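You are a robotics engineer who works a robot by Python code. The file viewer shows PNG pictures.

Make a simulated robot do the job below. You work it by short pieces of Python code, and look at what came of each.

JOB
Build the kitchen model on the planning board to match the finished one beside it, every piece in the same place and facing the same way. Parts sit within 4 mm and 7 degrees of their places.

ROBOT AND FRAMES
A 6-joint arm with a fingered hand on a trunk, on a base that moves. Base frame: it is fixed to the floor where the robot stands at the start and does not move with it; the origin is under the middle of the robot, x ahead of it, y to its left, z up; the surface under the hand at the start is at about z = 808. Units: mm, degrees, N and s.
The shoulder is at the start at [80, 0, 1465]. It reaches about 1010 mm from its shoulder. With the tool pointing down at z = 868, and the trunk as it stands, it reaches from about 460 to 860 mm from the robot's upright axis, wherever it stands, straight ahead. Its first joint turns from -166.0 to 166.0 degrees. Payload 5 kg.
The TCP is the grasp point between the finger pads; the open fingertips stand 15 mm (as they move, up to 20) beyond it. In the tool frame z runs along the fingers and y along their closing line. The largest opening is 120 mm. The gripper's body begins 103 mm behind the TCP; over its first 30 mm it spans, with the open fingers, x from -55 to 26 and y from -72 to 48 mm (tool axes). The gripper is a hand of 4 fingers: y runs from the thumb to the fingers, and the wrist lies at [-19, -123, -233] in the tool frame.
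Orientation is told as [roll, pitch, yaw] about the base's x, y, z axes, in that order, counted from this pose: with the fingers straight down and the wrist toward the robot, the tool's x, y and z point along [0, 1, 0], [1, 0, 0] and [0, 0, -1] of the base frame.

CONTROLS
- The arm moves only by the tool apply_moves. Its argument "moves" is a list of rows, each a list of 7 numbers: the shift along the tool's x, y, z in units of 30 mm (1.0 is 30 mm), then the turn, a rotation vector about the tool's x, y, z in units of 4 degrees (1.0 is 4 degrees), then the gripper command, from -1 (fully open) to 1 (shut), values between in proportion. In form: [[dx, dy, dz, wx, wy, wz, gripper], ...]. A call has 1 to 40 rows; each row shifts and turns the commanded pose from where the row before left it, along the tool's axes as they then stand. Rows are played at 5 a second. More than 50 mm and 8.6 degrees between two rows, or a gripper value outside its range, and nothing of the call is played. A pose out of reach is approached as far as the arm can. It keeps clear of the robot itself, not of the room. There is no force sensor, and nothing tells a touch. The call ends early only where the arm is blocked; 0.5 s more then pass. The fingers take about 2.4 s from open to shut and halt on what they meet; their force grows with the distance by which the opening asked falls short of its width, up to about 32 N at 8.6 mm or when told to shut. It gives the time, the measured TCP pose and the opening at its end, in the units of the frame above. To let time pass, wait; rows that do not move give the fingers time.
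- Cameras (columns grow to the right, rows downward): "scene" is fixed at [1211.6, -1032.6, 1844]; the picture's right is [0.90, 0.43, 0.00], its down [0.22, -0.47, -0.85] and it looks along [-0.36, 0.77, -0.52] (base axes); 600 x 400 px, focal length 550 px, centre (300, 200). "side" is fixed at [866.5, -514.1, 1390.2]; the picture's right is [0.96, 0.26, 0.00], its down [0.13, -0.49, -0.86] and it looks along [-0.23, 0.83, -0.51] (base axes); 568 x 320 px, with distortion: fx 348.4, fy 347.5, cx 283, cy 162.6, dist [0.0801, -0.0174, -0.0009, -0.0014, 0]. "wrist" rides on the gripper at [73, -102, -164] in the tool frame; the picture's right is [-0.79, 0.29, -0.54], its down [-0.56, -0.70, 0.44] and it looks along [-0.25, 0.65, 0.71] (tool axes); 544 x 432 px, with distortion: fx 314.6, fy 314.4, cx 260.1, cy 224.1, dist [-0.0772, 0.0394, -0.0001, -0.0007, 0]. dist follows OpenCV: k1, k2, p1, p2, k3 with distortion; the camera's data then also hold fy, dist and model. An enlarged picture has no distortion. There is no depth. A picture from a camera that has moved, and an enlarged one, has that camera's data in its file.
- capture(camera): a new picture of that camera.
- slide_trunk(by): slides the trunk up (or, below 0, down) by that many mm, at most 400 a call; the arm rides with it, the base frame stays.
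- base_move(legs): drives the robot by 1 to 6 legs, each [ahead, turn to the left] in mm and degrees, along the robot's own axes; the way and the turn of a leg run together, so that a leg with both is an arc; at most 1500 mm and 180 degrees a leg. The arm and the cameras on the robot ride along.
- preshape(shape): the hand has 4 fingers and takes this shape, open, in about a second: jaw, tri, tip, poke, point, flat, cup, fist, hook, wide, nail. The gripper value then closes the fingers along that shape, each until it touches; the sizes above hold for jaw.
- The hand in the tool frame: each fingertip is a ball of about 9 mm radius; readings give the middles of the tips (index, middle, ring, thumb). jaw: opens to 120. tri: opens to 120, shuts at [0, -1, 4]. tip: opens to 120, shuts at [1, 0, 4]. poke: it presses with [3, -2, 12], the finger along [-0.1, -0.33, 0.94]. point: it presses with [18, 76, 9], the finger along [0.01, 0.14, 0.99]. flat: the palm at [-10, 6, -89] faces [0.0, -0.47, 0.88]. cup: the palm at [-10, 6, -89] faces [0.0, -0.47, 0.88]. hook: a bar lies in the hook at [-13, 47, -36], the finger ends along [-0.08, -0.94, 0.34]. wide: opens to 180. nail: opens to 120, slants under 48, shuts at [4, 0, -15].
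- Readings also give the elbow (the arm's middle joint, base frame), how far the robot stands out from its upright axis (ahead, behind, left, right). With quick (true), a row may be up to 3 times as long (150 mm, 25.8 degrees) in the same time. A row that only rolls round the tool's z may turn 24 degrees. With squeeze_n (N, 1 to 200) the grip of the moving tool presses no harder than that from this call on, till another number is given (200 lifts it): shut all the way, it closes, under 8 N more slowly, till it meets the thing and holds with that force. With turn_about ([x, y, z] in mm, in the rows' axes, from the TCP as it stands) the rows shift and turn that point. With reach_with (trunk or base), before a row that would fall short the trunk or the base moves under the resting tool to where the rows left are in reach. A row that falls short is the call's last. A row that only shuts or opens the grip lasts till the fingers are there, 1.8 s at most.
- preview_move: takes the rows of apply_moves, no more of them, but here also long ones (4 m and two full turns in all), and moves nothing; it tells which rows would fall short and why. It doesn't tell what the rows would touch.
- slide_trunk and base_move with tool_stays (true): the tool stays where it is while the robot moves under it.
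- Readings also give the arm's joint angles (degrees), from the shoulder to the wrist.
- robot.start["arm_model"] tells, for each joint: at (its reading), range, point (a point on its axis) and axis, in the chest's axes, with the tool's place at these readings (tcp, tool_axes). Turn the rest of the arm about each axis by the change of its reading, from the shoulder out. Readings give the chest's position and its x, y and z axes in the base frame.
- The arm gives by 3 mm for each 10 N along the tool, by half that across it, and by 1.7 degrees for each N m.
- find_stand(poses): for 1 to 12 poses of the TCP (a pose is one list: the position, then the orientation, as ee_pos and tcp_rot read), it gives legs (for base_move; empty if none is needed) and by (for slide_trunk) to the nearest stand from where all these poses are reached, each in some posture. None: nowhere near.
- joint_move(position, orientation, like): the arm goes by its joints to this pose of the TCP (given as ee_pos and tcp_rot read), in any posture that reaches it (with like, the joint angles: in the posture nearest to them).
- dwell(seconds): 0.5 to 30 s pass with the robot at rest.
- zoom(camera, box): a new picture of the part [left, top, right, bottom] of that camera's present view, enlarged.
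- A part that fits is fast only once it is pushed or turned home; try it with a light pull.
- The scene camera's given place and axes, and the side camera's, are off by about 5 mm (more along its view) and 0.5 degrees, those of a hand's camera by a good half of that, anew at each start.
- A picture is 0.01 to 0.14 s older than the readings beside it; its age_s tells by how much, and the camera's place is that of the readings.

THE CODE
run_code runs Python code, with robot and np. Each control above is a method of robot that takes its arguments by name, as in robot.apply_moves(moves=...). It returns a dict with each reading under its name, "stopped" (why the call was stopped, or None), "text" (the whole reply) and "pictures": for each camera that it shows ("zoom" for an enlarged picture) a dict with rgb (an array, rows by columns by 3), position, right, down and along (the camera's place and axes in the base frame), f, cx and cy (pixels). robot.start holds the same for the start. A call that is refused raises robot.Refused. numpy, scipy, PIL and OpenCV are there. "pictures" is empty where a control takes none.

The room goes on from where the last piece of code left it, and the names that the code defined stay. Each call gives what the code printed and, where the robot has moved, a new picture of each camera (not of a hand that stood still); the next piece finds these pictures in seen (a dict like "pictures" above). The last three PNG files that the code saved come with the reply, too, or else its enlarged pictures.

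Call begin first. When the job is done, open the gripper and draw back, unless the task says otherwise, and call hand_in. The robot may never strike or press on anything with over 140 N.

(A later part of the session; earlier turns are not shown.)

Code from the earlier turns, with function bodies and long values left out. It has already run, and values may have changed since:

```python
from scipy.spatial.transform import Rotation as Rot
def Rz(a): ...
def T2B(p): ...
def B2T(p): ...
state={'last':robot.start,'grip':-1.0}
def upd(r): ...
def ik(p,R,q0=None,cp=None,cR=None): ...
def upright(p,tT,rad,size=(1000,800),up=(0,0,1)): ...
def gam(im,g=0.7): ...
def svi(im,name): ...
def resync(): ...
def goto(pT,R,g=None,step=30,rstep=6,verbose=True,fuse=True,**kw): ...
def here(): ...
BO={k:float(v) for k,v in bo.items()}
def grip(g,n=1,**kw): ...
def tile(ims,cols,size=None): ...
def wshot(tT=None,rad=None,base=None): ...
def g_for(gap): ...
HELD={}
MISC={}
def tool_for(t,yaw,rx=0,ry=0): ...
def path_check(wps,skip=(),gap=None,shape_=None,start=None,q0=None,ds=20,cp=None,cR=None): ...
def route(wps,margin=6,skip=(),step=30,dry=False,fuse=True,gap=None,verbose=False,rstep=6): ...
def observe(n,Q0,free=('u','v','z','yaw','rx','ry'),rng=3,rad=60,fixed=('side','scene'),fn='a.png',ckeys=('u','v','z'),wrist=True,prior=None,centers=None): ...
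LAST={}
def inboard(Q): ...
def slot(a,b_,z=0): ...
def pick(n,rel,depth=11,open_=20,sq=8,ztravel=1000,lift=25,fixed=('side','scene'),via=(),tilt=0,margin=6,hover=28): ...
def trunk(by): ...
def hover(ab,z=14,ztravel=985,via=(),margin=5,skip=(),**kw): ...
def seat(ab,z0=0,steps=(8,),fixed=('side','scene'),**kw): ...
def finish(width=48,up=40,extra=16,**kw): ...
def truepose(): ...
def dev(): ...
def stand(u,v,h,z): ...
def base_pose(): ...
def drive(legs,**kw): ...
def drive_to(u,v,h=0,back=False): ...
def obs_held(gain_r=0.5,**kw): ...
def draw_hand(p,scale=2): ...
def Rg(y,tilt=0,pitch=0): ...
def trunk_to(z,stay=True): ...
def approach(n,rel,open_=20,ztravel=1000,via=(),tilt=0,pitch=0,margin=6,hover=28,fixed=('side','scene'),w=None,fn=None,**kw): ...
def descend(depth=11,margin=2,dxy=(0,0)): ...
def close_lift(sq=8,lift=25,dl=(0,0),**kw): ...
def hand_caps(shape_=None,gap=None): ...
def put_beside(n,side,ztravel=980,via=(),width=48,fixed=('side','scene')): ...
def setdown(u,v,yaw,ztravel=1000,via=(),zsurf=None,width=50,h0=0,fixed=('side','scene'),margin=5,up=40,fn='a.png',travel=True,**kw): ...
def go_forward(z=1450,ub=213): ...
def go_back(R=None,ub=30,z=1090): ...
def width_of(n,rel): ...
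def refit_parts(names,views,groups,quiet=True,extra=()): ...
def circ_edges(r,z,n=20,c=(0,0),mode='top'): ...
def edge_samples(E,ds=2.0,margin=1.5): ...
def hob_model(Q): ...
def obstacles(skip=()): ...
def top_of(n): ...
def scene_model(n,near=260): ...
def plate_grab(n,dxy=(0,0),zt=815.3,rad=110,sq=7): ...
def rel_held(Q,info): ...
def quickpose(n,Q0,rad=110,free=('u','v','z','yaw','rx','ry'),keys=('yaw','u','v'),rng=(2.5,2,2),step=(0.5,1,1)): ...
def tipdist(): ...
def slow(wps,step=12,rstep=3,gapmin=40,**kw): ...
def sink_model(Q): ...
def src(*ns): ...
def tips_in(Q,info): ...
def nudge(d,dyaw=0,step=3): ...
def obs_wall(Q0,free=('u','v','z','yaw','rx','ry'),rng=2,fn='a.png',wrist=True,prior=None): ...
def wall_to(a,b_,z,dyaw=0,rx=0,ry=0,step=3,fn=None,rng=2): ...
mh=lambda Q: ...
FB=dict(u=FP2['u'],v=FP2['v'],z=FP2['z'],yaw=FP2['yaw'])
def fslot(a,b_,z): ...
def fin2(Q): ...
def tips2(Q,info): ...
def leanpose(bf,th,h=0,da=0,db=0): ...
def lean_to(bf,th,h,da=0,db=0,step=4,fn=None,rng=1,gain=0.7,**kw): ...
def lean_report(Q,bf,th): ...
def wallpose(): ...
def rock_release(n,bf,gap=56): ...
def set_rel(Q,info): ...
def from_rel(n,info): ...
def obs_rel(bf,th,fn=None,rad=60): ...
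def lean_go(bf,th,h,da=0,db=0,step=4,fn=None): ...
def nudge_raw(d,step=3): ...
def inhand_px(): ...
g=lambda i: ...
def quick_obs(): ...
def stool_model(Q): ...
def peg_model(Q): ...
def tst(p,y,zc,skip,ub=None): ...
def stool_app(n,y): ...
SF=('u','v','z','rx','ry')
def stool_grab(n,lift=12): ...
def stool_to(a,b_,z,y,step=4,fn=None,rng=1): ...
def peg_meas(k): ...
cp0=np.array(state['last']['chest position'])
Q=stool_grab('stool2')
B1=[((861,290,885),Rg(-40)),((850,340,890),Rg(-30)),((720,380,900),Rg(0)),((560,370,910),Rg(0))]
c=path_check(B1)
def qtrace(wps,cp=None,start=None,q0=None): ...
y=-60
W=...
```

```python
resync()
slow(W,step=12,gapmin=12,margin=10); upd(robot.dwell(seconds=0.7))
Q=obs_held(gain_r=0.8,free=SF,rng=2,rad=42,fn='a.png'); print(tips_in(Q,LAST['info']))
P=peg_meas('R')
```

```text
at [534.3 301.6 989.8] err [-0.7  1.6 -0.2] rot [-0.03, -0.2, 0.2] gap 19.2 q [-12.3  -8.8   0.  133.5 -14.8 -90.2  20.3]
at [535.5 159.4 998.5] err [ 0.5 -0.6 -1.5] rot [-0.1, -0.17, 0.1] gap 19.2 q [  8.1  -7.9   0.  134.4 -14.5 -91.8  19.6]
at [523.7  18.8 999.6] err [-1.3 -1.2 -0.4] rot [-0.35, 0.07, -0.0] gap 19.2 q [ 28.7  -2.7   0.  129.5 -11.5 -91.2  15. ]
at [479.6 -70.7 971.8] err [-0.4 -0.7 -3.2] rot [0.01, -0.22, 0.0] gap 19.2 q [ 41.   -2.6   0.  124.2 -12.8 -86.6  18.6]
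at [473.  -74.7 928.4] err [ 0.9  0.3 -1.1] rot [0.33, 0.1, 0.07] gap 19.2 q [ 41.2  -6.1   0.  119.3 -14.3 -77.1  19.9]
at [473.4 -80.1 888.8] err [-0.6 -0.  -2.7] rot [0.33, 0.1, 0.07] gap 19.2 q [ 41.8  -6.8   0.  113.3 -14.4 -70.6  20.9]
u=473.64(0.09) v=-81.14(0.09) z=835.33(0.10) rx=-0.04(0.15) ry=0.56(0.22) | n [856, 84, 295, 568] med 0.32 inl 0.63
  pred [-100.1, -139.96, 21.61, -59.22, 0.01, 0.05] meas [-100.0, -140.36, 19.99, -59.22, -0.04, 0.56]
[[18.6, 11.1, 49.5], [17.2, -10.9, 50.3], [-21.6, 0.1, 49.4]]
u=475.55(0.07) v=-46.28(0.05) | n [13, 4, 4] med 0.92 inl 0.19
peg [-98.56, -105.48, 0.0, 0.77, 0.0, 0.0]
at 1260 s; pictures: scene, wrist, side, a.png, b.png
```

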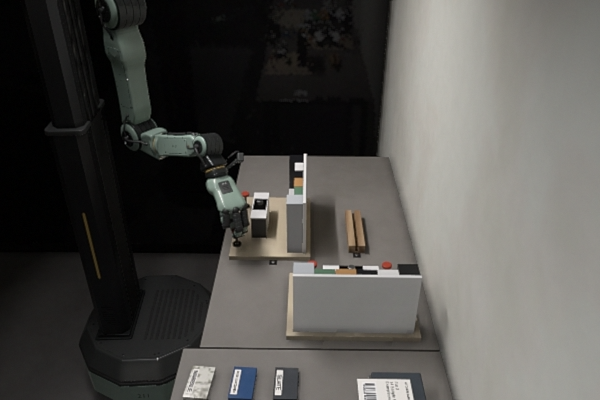

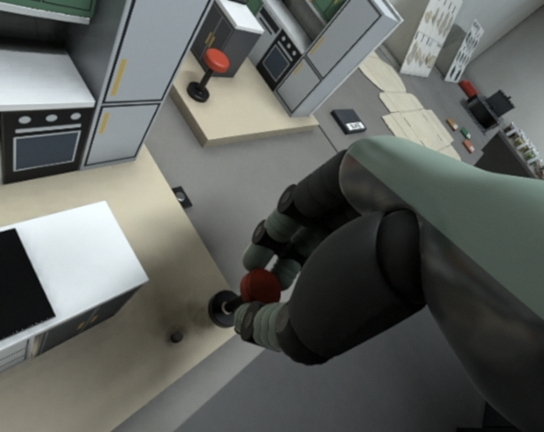

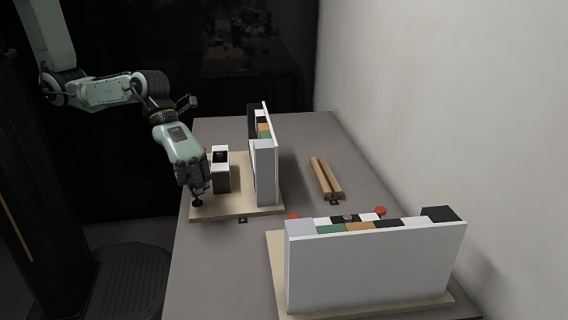

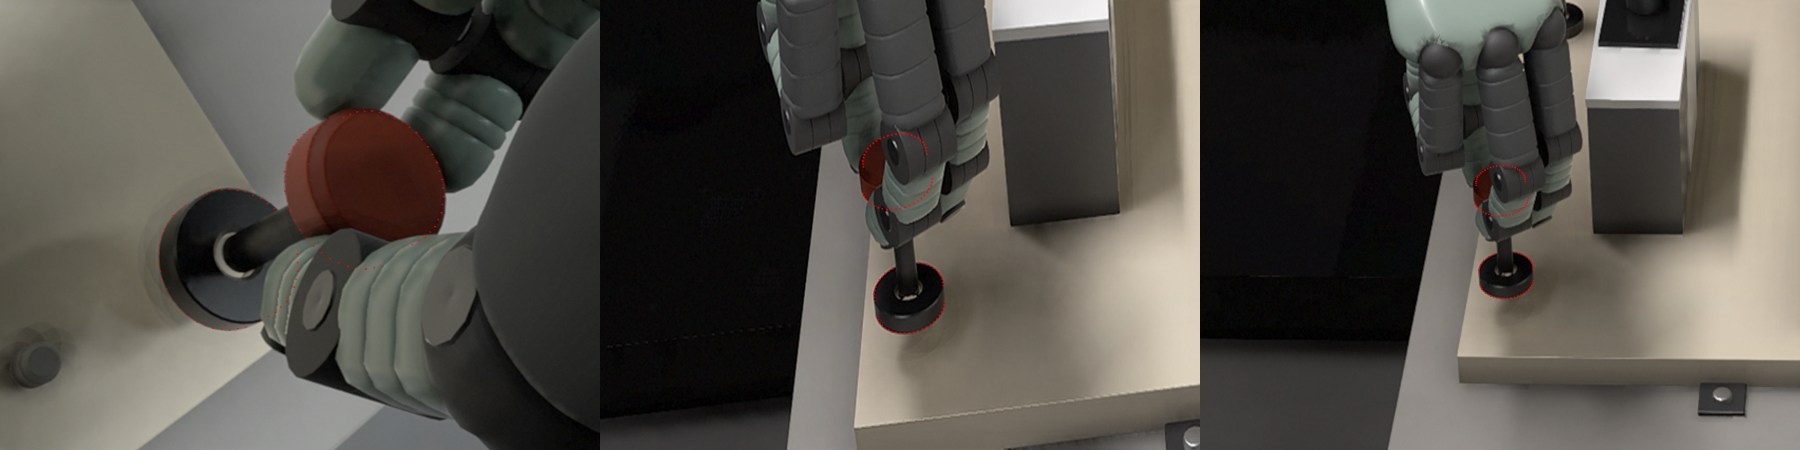

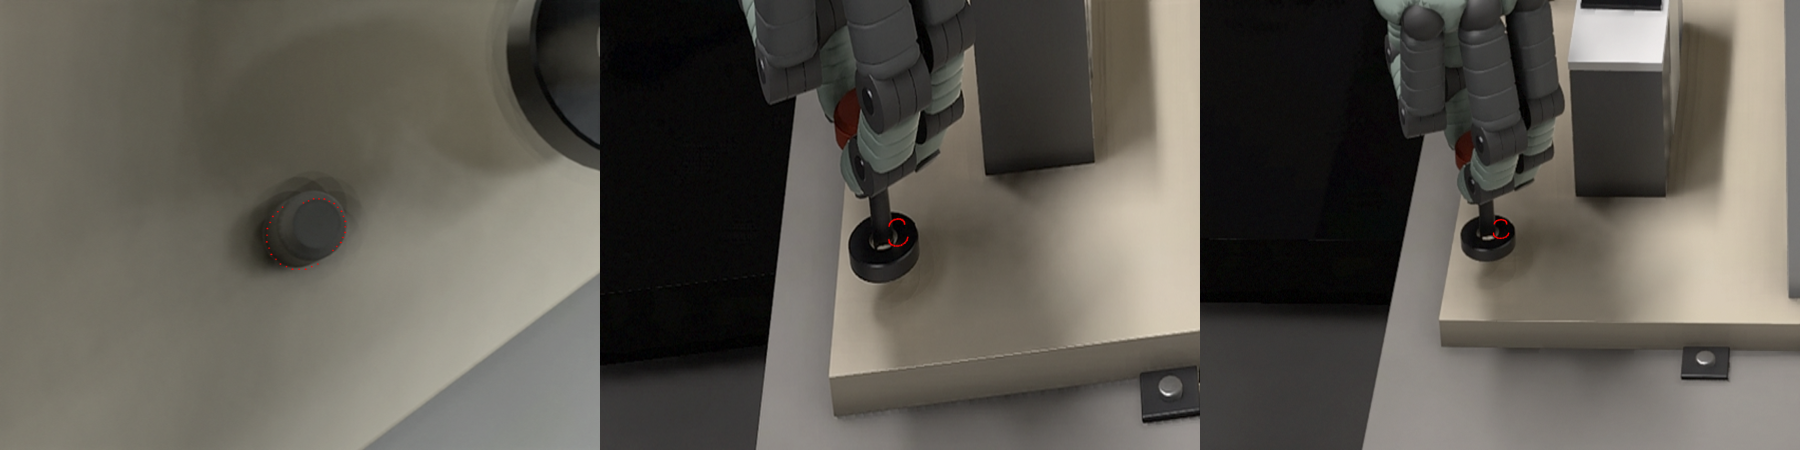

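```python
w2=tool_for(slot(-98.1,-105.2,14),-60)
slow([w2],step=6,gapmin=10,margin=4,fuse=False); upd(robot.dwell(seconds=0.5))
Q=obs_held(gain_r=0.6,free=SF,rng=1,rad=42,fn='a.png'); print(tips_in(Q,LAST['info']))
```

```text
at [475.9 -46.1 886.3] err [-0.1 -1.5  1.2] rot [0.08, 0.34, 0.16] gap 19.2 q [ 35.9  -9.7   0.  115.1 -18.5 -70.6  27.1]
u=476.89(0.09) v=-46.14(0.11) z=830.21(0.11) rx=-0.30(0.14) ry=0.16(0.21) | n [1177, 78, 262, 564] med 0.42 inl 0.57
  pred [-98.1, -105.2, 14.0, -59.23, -0.0, 0.0] meas [-97.22, -105.32, 14.87, -59.23, -0.3, 0.16]
[[18.7, 11.1, 49.5], [17.3, -10.9, 50.3], [-21.5, 0.1, 49.4]]
at 1263 s; pictures: scene, wrist, side, a.png
```

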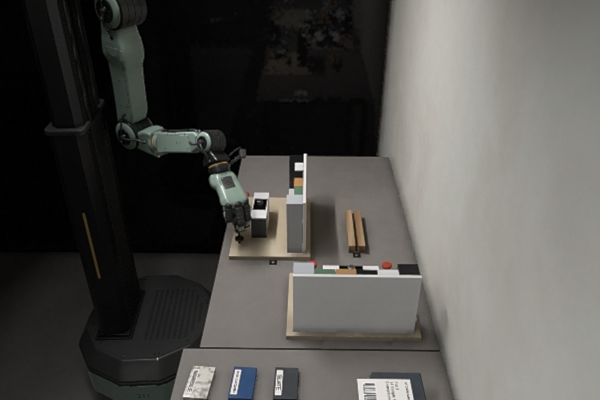

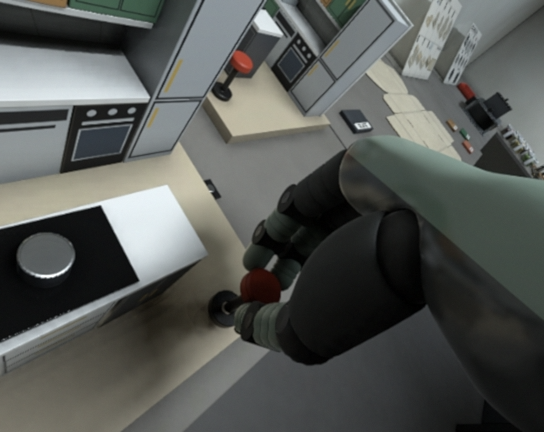

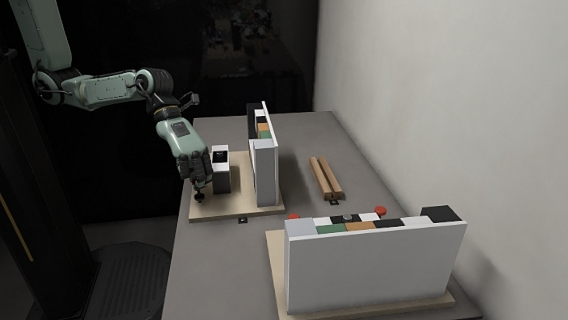

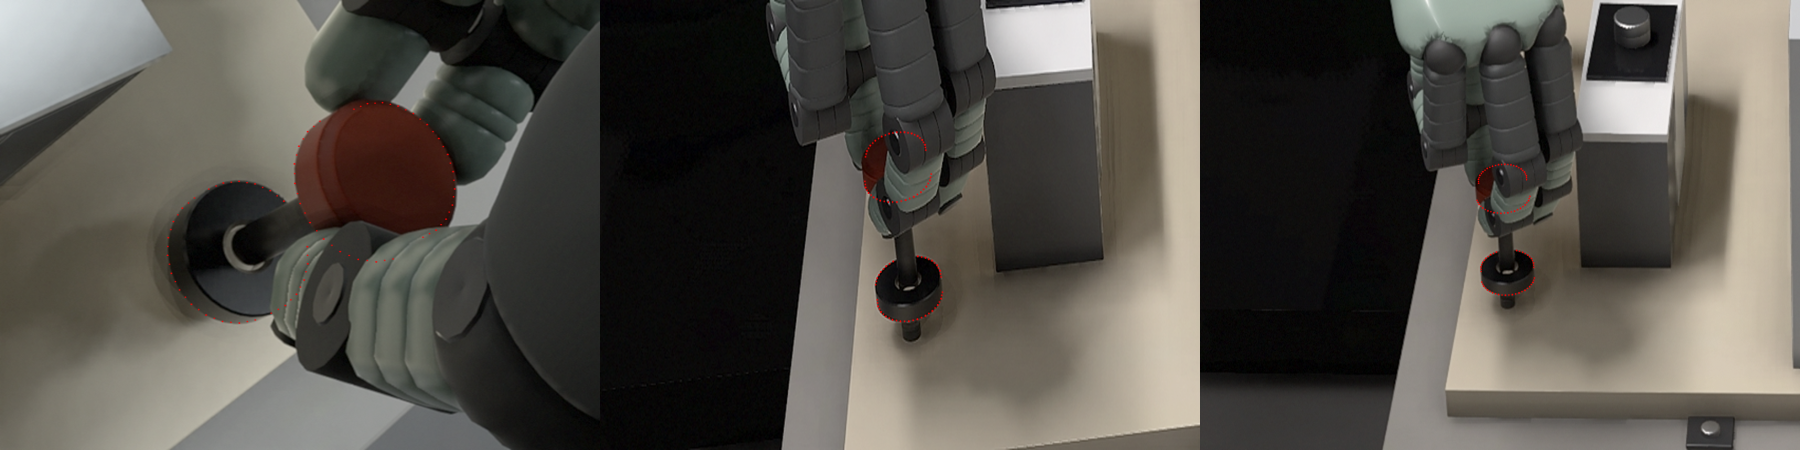

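```python
nudge([-0.8,0,-7.2],step=3)
Q=obs_held(gain_r=0.6,free=SF,rng=0,rad=42,fn='a.png'); print(tips_in(Q,LAST['info']))
```

```text
u=475.98(0.10) v=-45.36(0.11) z=822.58(0.11) rx=-0.25(0.15) ry=0.13(0.22) | n [1083, 100, 287, 545] med 0.39 inl 0.59
  pred [-98.02, -105.32, 7.67, -59.23, -0.18, 0.1] meas [-98.14, -104.55, 7.24, -59.23, -0.25, 0.13]
[[18.6, 11.2, 49.6], [17.1, -10.8, 50.5], [-21.7, 0.2, 49.6]]
at 1264 s; pictures: scene, wrist, side, a.png
```

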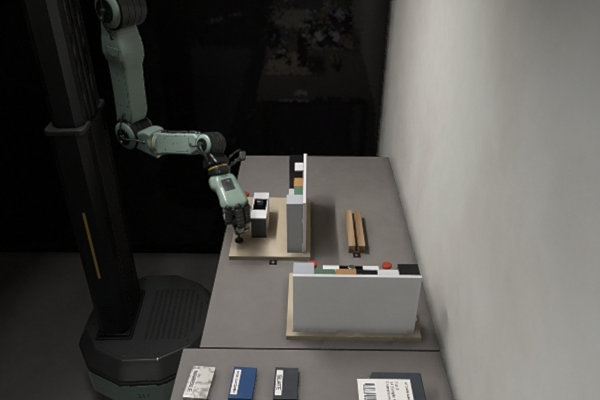

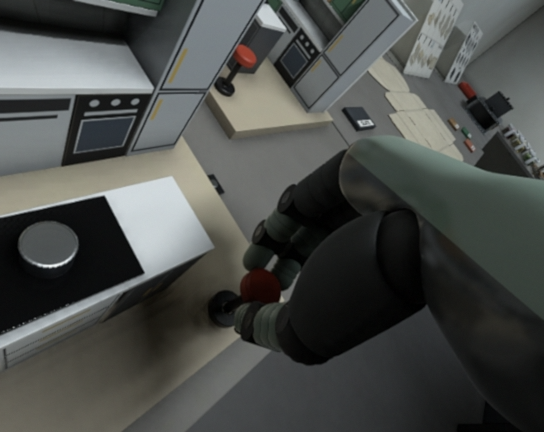

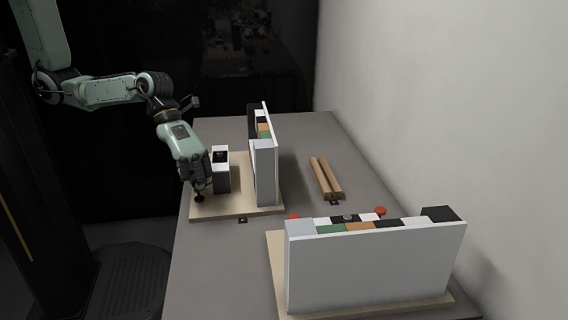

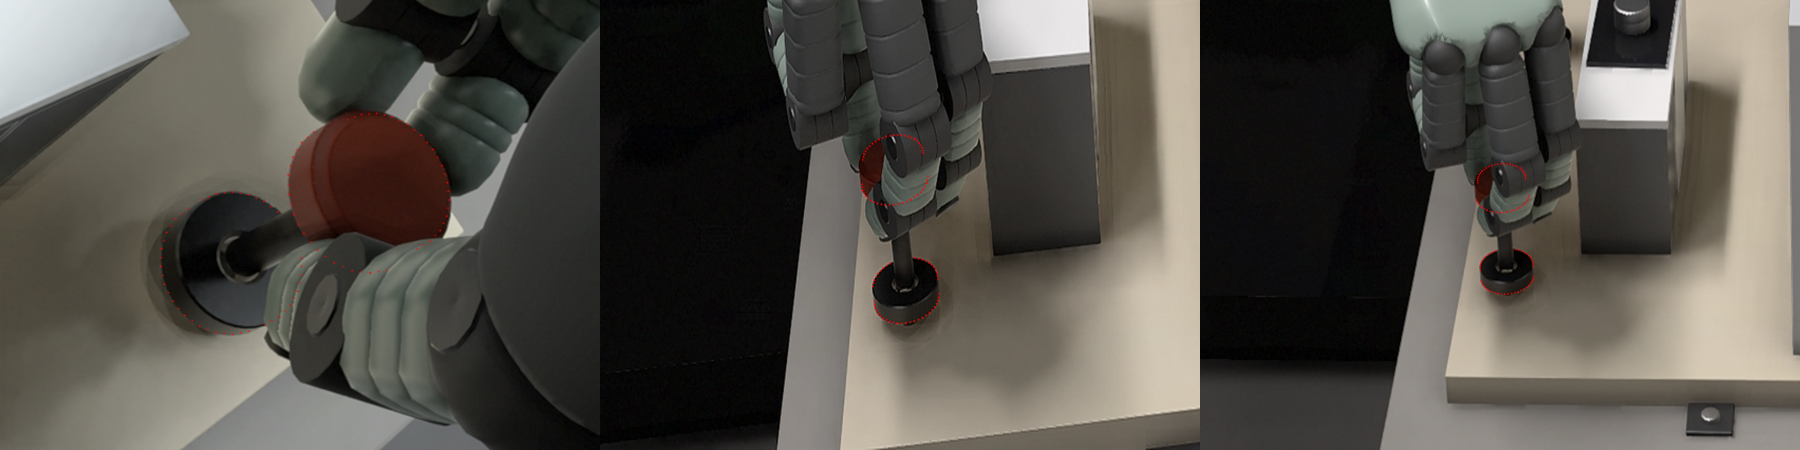

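```python
nudge([0,-0.4,-4.2],step=2)
Q=obs_held(gain_r=0.6,free=SF,rng=0,rad=42,fn='a.png'); print(tips_in(Q,LAST['info']))
```

```text
u=475.71(0.10) v=-46.14(0.11) z=819.14(0.11) rx=-0.25(0.15) ry=0.15(0.24) | n [1042, 108, 295, 541] med 0.36 inl 0.61
  pred [-98.14, -104.95, 3.04, -59.23, -0.22, 0.12] meas [-98.4, -105.34, 3.79, -59.23, -0.25, 0.15]
[[18.6, 11.2, 49.7], [17.2, -10.8, 50.5], [-21.6, 0.2, 49.6]]
at 1266 s; pictures: scene, wrist, side, a.png
```

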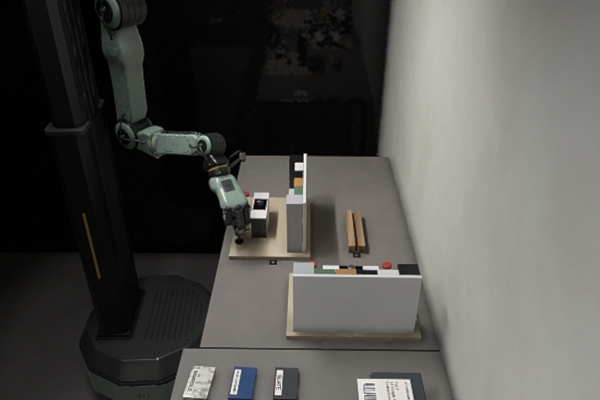

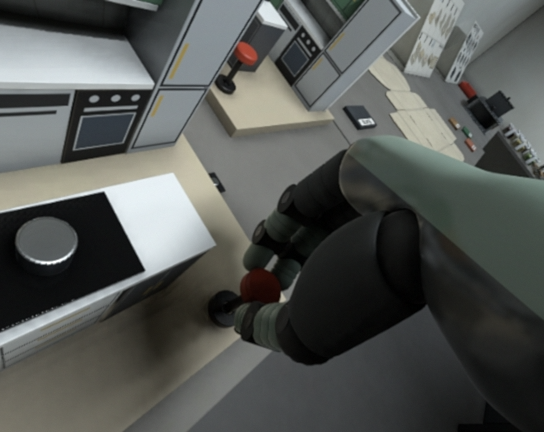

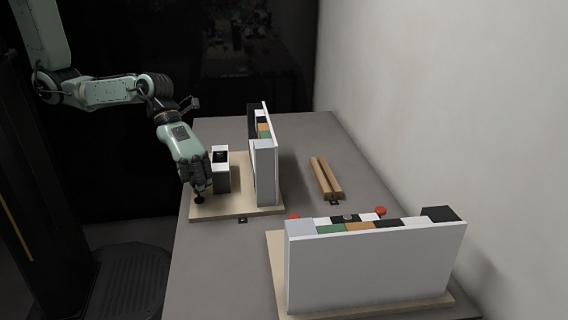

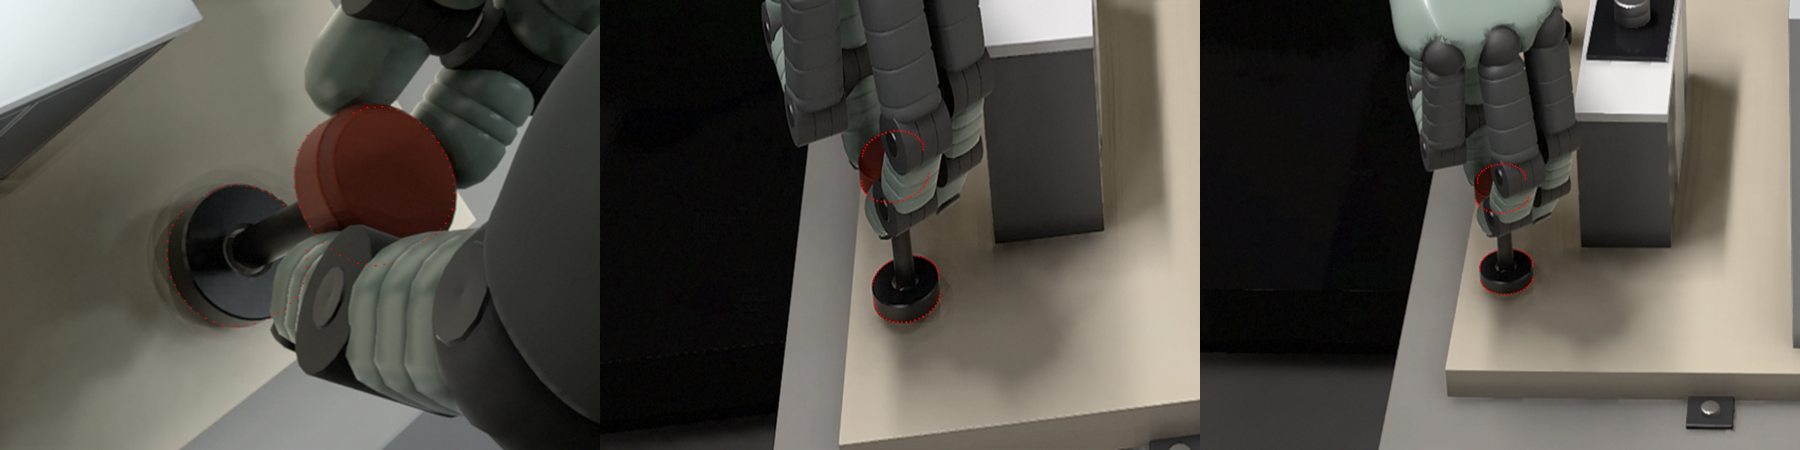

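```python
nudge([0.1,0,-3.6],step=1.8)
Q=obs_held(gain_r=0.6,free=SF,rng=0,rad=42,fn='a.png'); print(tips_in(Q,LAST['info']))
```

```text
u=475.77(0.10) v=-46.14(0.11) z=815.85(0.11) rx=-0.17(0.15) ry=0.18(0.24) | n [1021, 109, 297, 542] med 0.38 inl 0.59
  pred [-98.3, -105.34, 0.19, -59.23, -0.24, 0.14] meas [-98.34, -105.34, 0.51, -59.23, -0.17, 0.18]
[[18.6, 11.2, 49.7], [17.2, -10.8, 50.6], [-21.6, 0.2, 49.6]]
at 1267 s; pictures: scene, wrist, side, a.png
```

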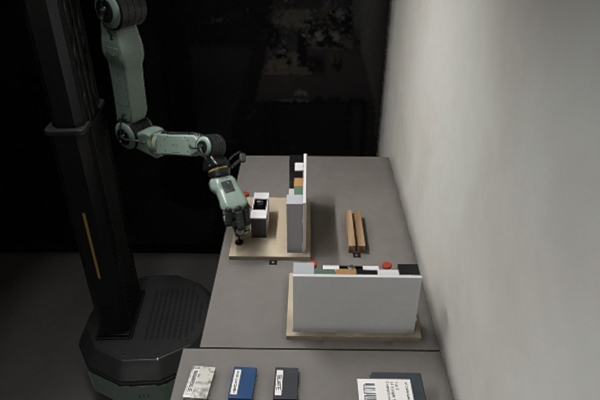

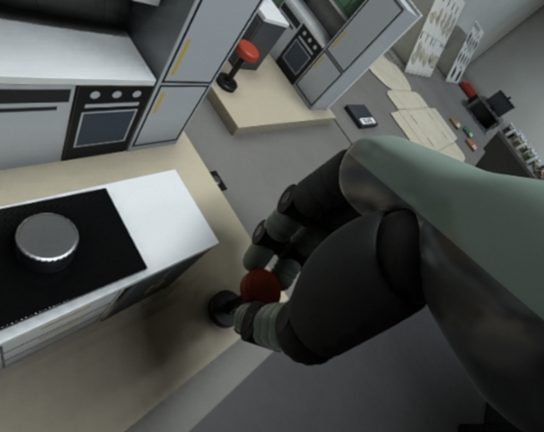

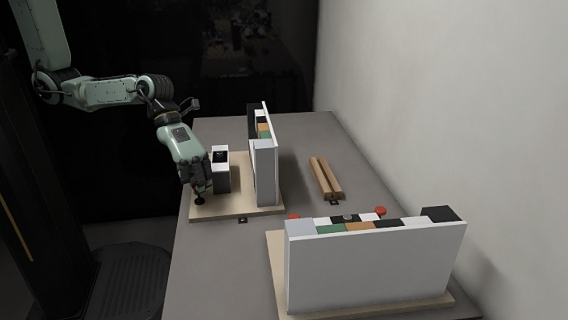

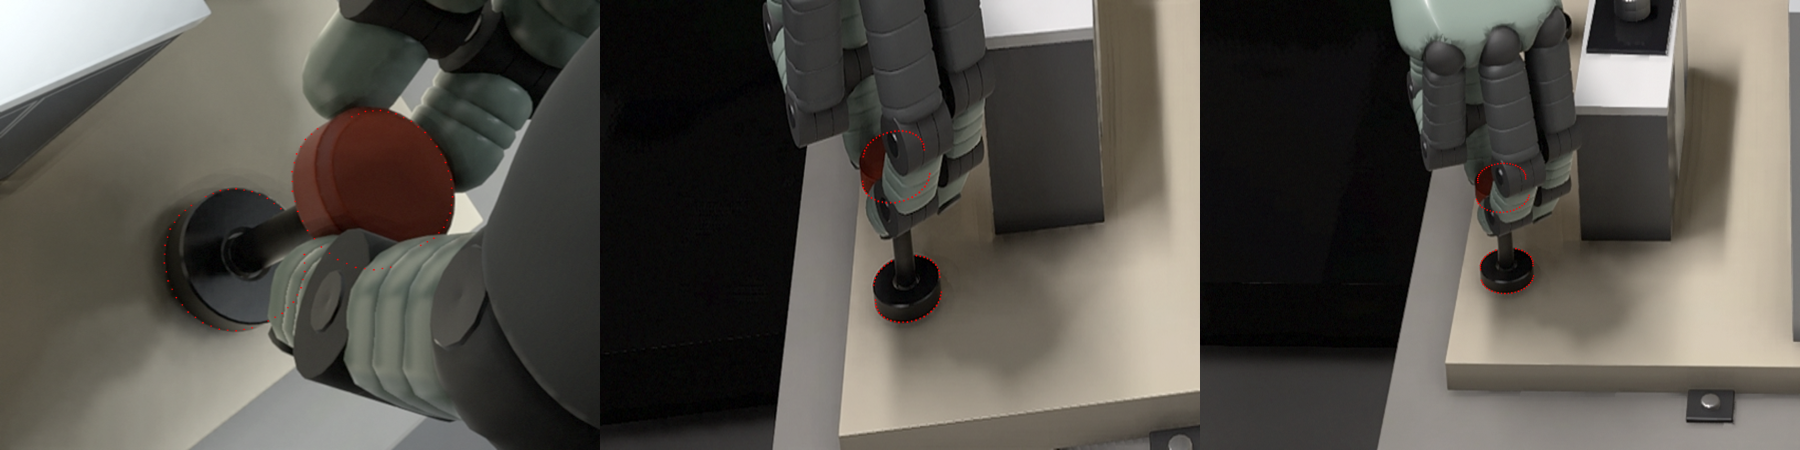

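```python
MISC['stool2'].update(dict(zip('uvz',slot(-98.3,-105.3,0))),rx=0,ry=0); HELD.clear()
p_,R_=here(); ok=route([(p_+[0,0,50],R_)],dry=True,skip=('stool2',),gap=44); print(ok)
assert ok
grip(g_for(30)); grip(g_for(44))
goto(p_+[0,0,15],R_,step=5,fuse=False); goto(p_+[0,0,55],R_,step=10,fuse=False); upd(robot.dwell(seconds=0.5))
Q,info=observe('stool2',MISC['stool2'],free=SF,rng=0,rad=42); print(inboard(Q))
```

```text
route {'e': 0.0, 'dq': np.float64(4.2), 'clear': [(40.1, 'hand', 'itop', 0), (40.9, 'hand', 'dgrey', 0), (59.5, 'hand', 'hob_0', 0), (64.4, 'hand', 'board', 0)], 'q': array([ 36.3,  -9. ,   0. , 120.5, -17.7, -76.1,  24.9]), 'q6': (np.float64(-76.1), np.float64(-72.0)), 'elb': np.float64(117.0)}
True
at [475.7 -44.4 886. ] err [0.4 0.5 0.9] rot [0.17, 0.39, 0.16] gap 42.1 q [ 36.1  -9.9   0.  115.3 -18.4 -70.5  26.9]
at [474.7 -43.8 924.9] err [-0.7  1.1 -0.2] rot [0.13, 0.26, 0.16] gap 42.1 q [ 36.3  -8.8   0.  121.  -17.7 -76.9  24.6]
u=475.68(0.09) v=-45.66(0.09) z=815.34(0.07) rx=-0.10(0.14) ry=0.42(0.13) | n [1152, 116, 386, 600] med 0.40 inl 0.56
[-98.44, -104.86, 0.0, -59.23, -0.1, 0.42]
at 1272 s; pictures: scene, wrist, side, a.png
```

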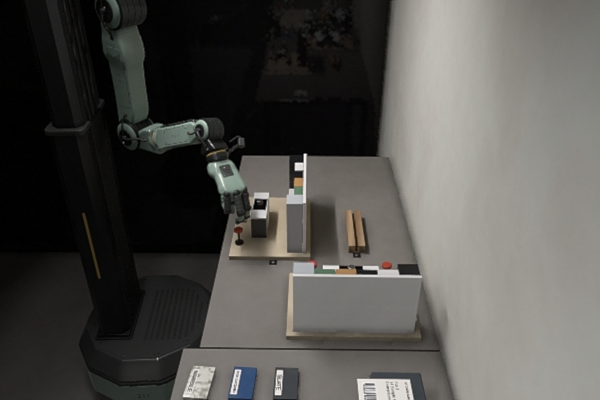

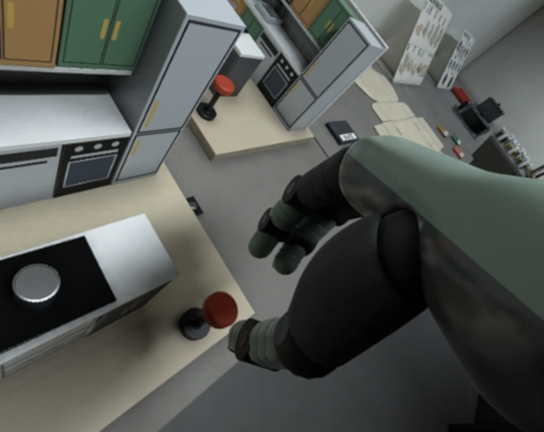

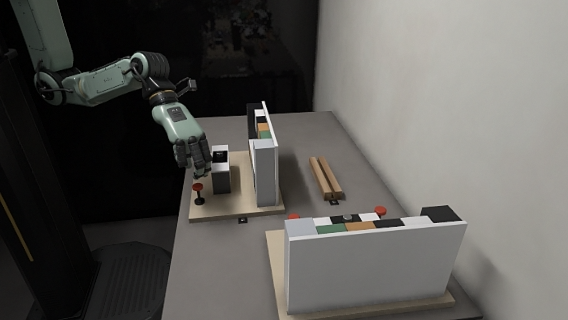

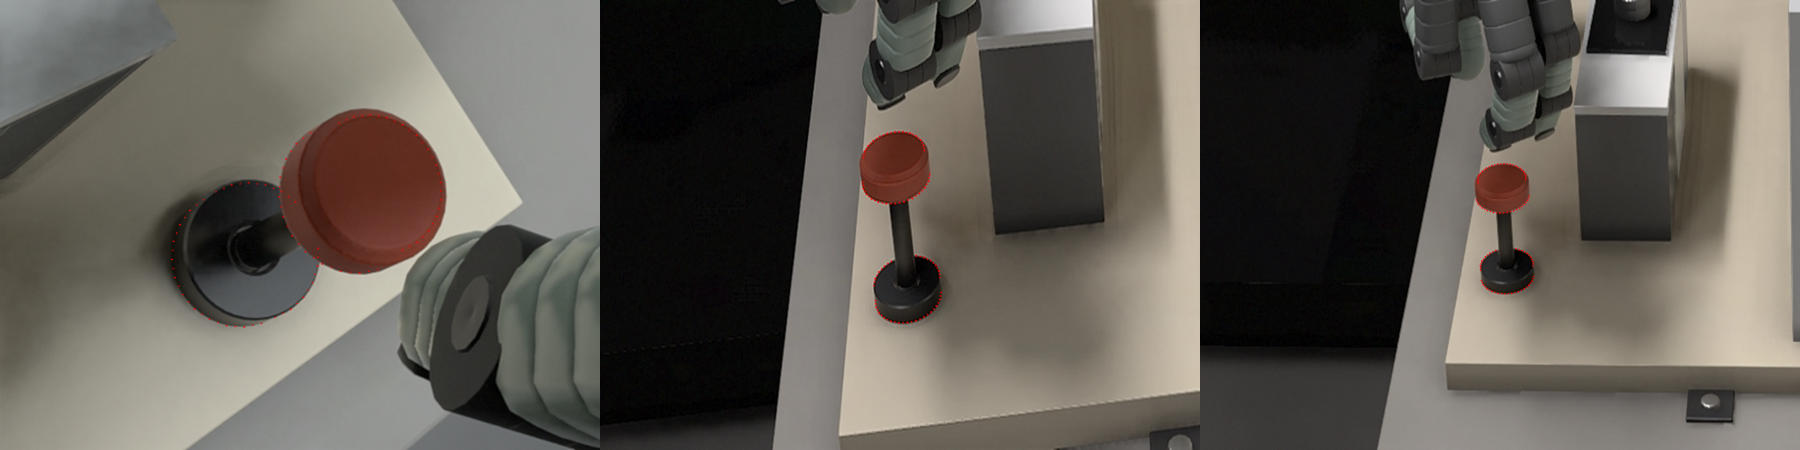

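```python
MISC['stool2'].update(Q); MISC['stool2'].update(z=BO['z'],rx=0,ry=0)
print(fslot(0,0,0),fslot(100,0,0),slot(0,0,0))
print(route([((480,-45,985),Rg(-45)),((540,-30,1010),Rg(0,0,-10))],dry=True))
```

```text
[ 803.9 -314.9  814.6] [ 802.3 -414.9  814.6] [575.5  57.9 815.3]
route {'e': 0.0, 'dq': np.float64(9.0), 'clear': [(43.1, 'hand', 'tgrey', 1), (58.2, 'hand', 'itop', 0), (62.0, 'hand', 'wgreen', 1), (62.2, 'hand', 'dgrey', 0)], 'q': array([ 52.5,   3.3,   0. , 120.1,  33.9, -88.9, -39.5]), 'q6': (np.float64(-88.9), np.float64(-79.7)), 'elb': np.float64(120.1)}
True
at 1272 s; pictures: none, as the robot has not moved
```

```python
route([((480,-45,985),Rg(-45)),((520,-30,1030),Rg(0,0,-10))],margin=25,step=20); upd(robot.dwell(seconds=0.7))
b=wshot(); print(B2T(np.array(b['position'])))
U1=upright(b,slot(40,0,80),190,size=(1200,900)); svi(gam(U1['rgb']) if True else U1['rgb'],'a.png')
```

```text
at [ 520.5  -30.3 1031. ] err [ 0.5 -0.3  1. ] rot [-0.1, -0.0, 0.08] gap 42.1 q [ 54.9   3.2   0.  124.1  35.4 -93.2 -39.2]
[ 391.3   45.2 1171.4]
at 1276 s; pictures: scene, wrist, side, a.png
```

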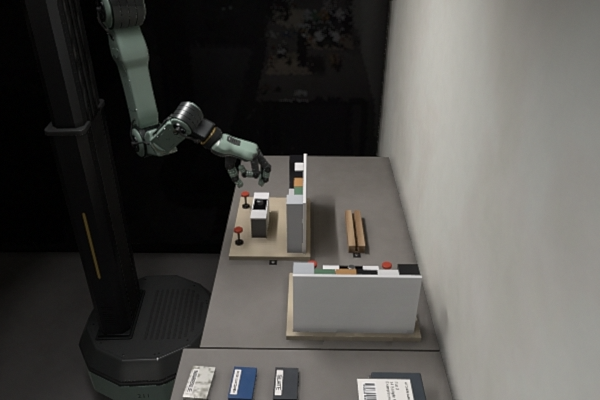

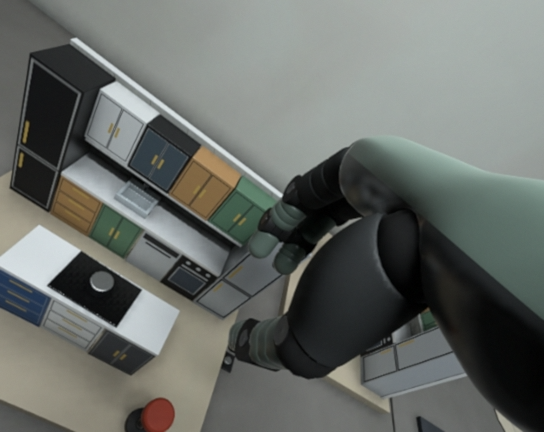

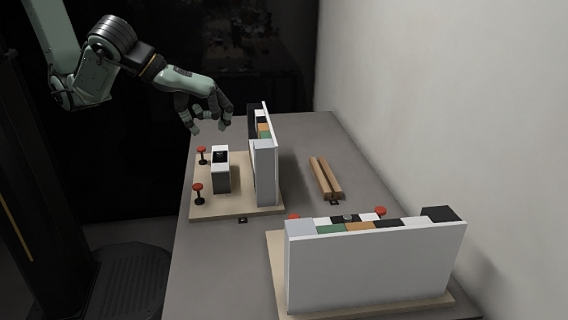

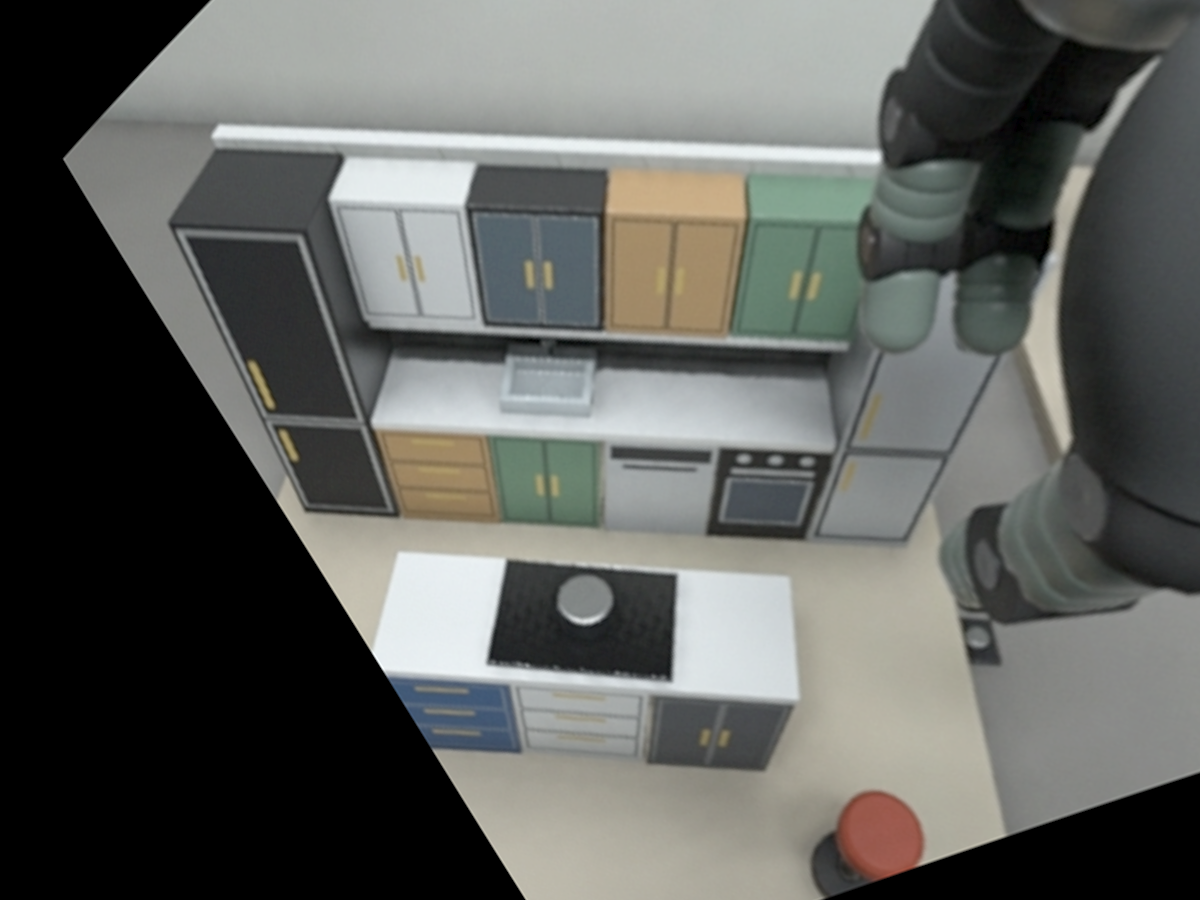

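```python
BUILT={'full':b}
for k,(t,r) in dict(hob=((-45,0,85),55),sink=((77,25,85),45),upl=((80,70,145),75),upr=((80,-40,145),75),lol=((55,70,35),75),lor=((55,-60,35),75)).items():
    BUILT[k]=(wshot(slot(*t),r,b),t,r)
p_,R_=here(); ab=Rz(-BO['yaw'])@(p_-slot(0,0,0)); pf=fslot(*ab); Rf=Rz(FB['yaw']-BO['yaw'])@R_
print(ab,pf)
WF=[((530,-60,1080),Rg(-30,0,-10)),((640,-200,1090),Rg(-70,0,-10)),(pf+[0,0,40],Rf),(pf,Rf)]
for tz in (1465,1520,1555):
    cp=cp0.copy(); cp[2]=tz
    q,e,_=ik(T2B(here()[0]),here()[1],np.array(state['last']['joint angles']),cp,None)
    print(tz,qtrace(WF,cp,q0=q),path_check(WF,q0=q,cp=cp))
print(list(obstacles().keys()))
```

```text
[-54.3 -88.6 214.8] [ 716.1 -259.2 1029.4]
1465 [np.float64(3.1), np.float64(7.9), np.float64(29.5), np.float64(43.1)] {'e': 0.0, 'dq': np.float64(11.0), 'clear': [(67.6, 'hand', 'fin1', 3), (80.2, 'hand', 'tgrey', 0), (96.2, 'hand', 'wgreen', 0), (104.5, 'hand', 'fin2', 3)], 'q': array([ 33.3,  43.1,   0. ,  60.6, -40.1, -78.6,  58.7]), 'q6': (np.float64(-91.5), np.float64(-78.6)), 'elb': np.float64(60.6)}
1520 [np.float64(-1.2), np.float64(3.0), np.float64(26.2), np.float64(42.6)] {'e': 0.0, 'dq': np.float64(12.0), 'clear': [(67.6, 'hand', 'fin1', 3), (80.2, 'hand', 'tgrey', 0), (96.2, 'hand', 'wgreen', 0), (104.5, 'hand', 'fin2', 3)], 'q': array([ 33.3,  42.6,   0. ,  52.4, -41.6, -72. ,  64.6]), 'q6': (np.float64(-82.7), np.float64(-72.0)), 'elb': np.float64(52.4)}
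1555 [np.float64(-3.3), np.float64(0.6), np.float64(24.6), np.float64(42.6)] {'e': 0.0, 'dq': np.float64(12.9), 'clear': [(67.6, 'hand', 'fin1', 3), (80.2, 'hand', 'tgrey', 0), (96.2, 'hand', 'wgreen', 0), (104.5, 'hand', 'fin2', 3)], 'q': array([ 33.3,  43.3,   0. ,  45.2, -43.2, -67.2,  69.3]), 'q6': (np.float64(-77.3), np.float64(-67.2)), 'elb': np.float64(45.2)}
['green', 'white', 'dish', 'blue', 'dgrey', 'orange', 'oven', 'tgrey', 'tblack', 'wwhite', 'worange', 'wgreen', 'wblack', 'counter', 'itop', 'wall0', 'wall1', 'room', 'table', 'board', 'holder', 'finb', 'fin1', 'fin2', 'fin3', 'fin4', 'hob_0', 'hob_1', 'sink_0', 'sink_1', 'stool1_0', 'stool1_1', 'stool1_2', 'stool1_3', 'stool1_4', 'stool1_5', 'stool1_6', 'stool2_0', 'stool2_1', 'stool2_2', 'stool2_3', 'stool2_4', 'stool2_5', 'stool2_6']
at 1276 s; pictures: 2735_zoom.png, 2736_zoom.png, 2737_zoom.png
```

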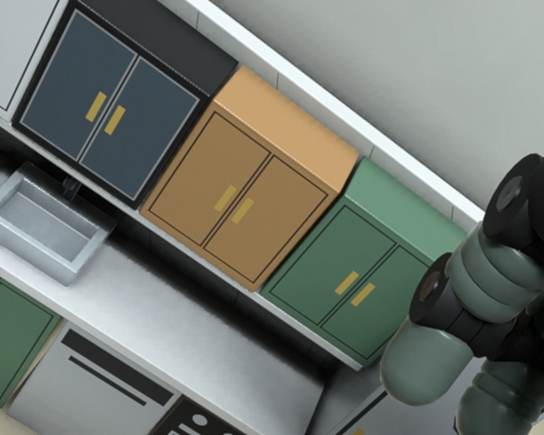

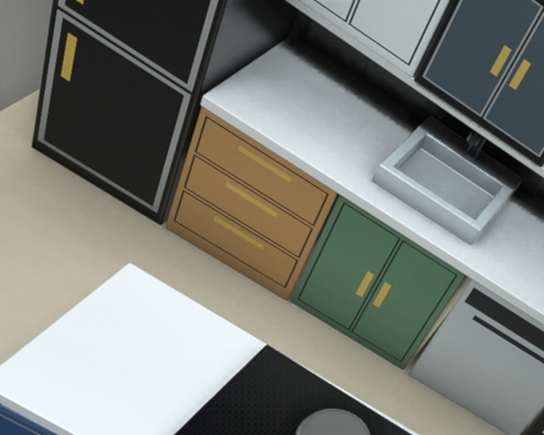

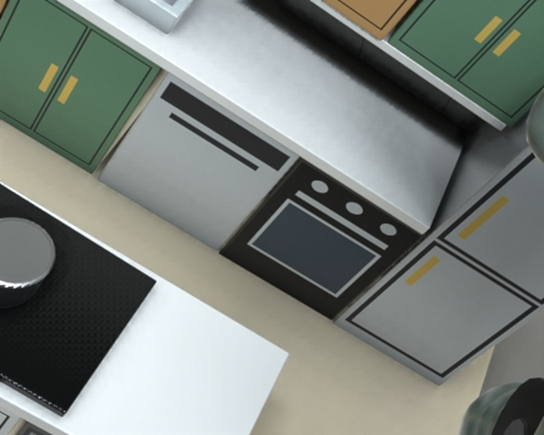

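```python
trunk_to(1520)
route(WF,margin=40,step=20); upd(robot.dwell(seconds=0.7))
f_=wshot(); print(B2T(np.array(f_['position'])))
U2=upright(f_,fslot(40,0,80),190,size=(1200,900)); svi(gam(U2['rgb']),'a.png')
FIN={'full':f_}; rows1=[];rows2=[]
for k,v in BUILT.items():
    if k=='full': continue
    z,t,r=v; zf=wshot(fslot(*t),r,f_); FIN[k]=(zf,t,r)
    rows1.append(gam(upright(z,slot(*t),r*0.8,size=(600,450))['rgb'])); rows2.append(gam(upright(zf,fslot(*t),r*0.8,size=(600,450))['rgb']))
svi(tile(rows1[:3]+rows2[:3],3,(600,450)),'b.png'); svi(tile(rows1[3:]+rows2[3:],3,(600,450)),'c.png')
```

```text
chest [-40.3, 231.4, 1517.8] tcp [ 521.5  -30.6 1031.7] [54.9, 0.0, 0.0, 118.4, 35.5, -86.1, -44.1]
at [ 716.1 -258.2 1029.5] err [-0.1  1.   0.1] rot [-0.2, -0.01, 0.04] gap 42.3 q [ 33.2  42.4   0.   53.  -41.7 -72.2  64.4]
[ 792.1 -130.1 1169.2]
at 1284 s; pictures: scene, wrist, side, a.png, b.png, c.png
```

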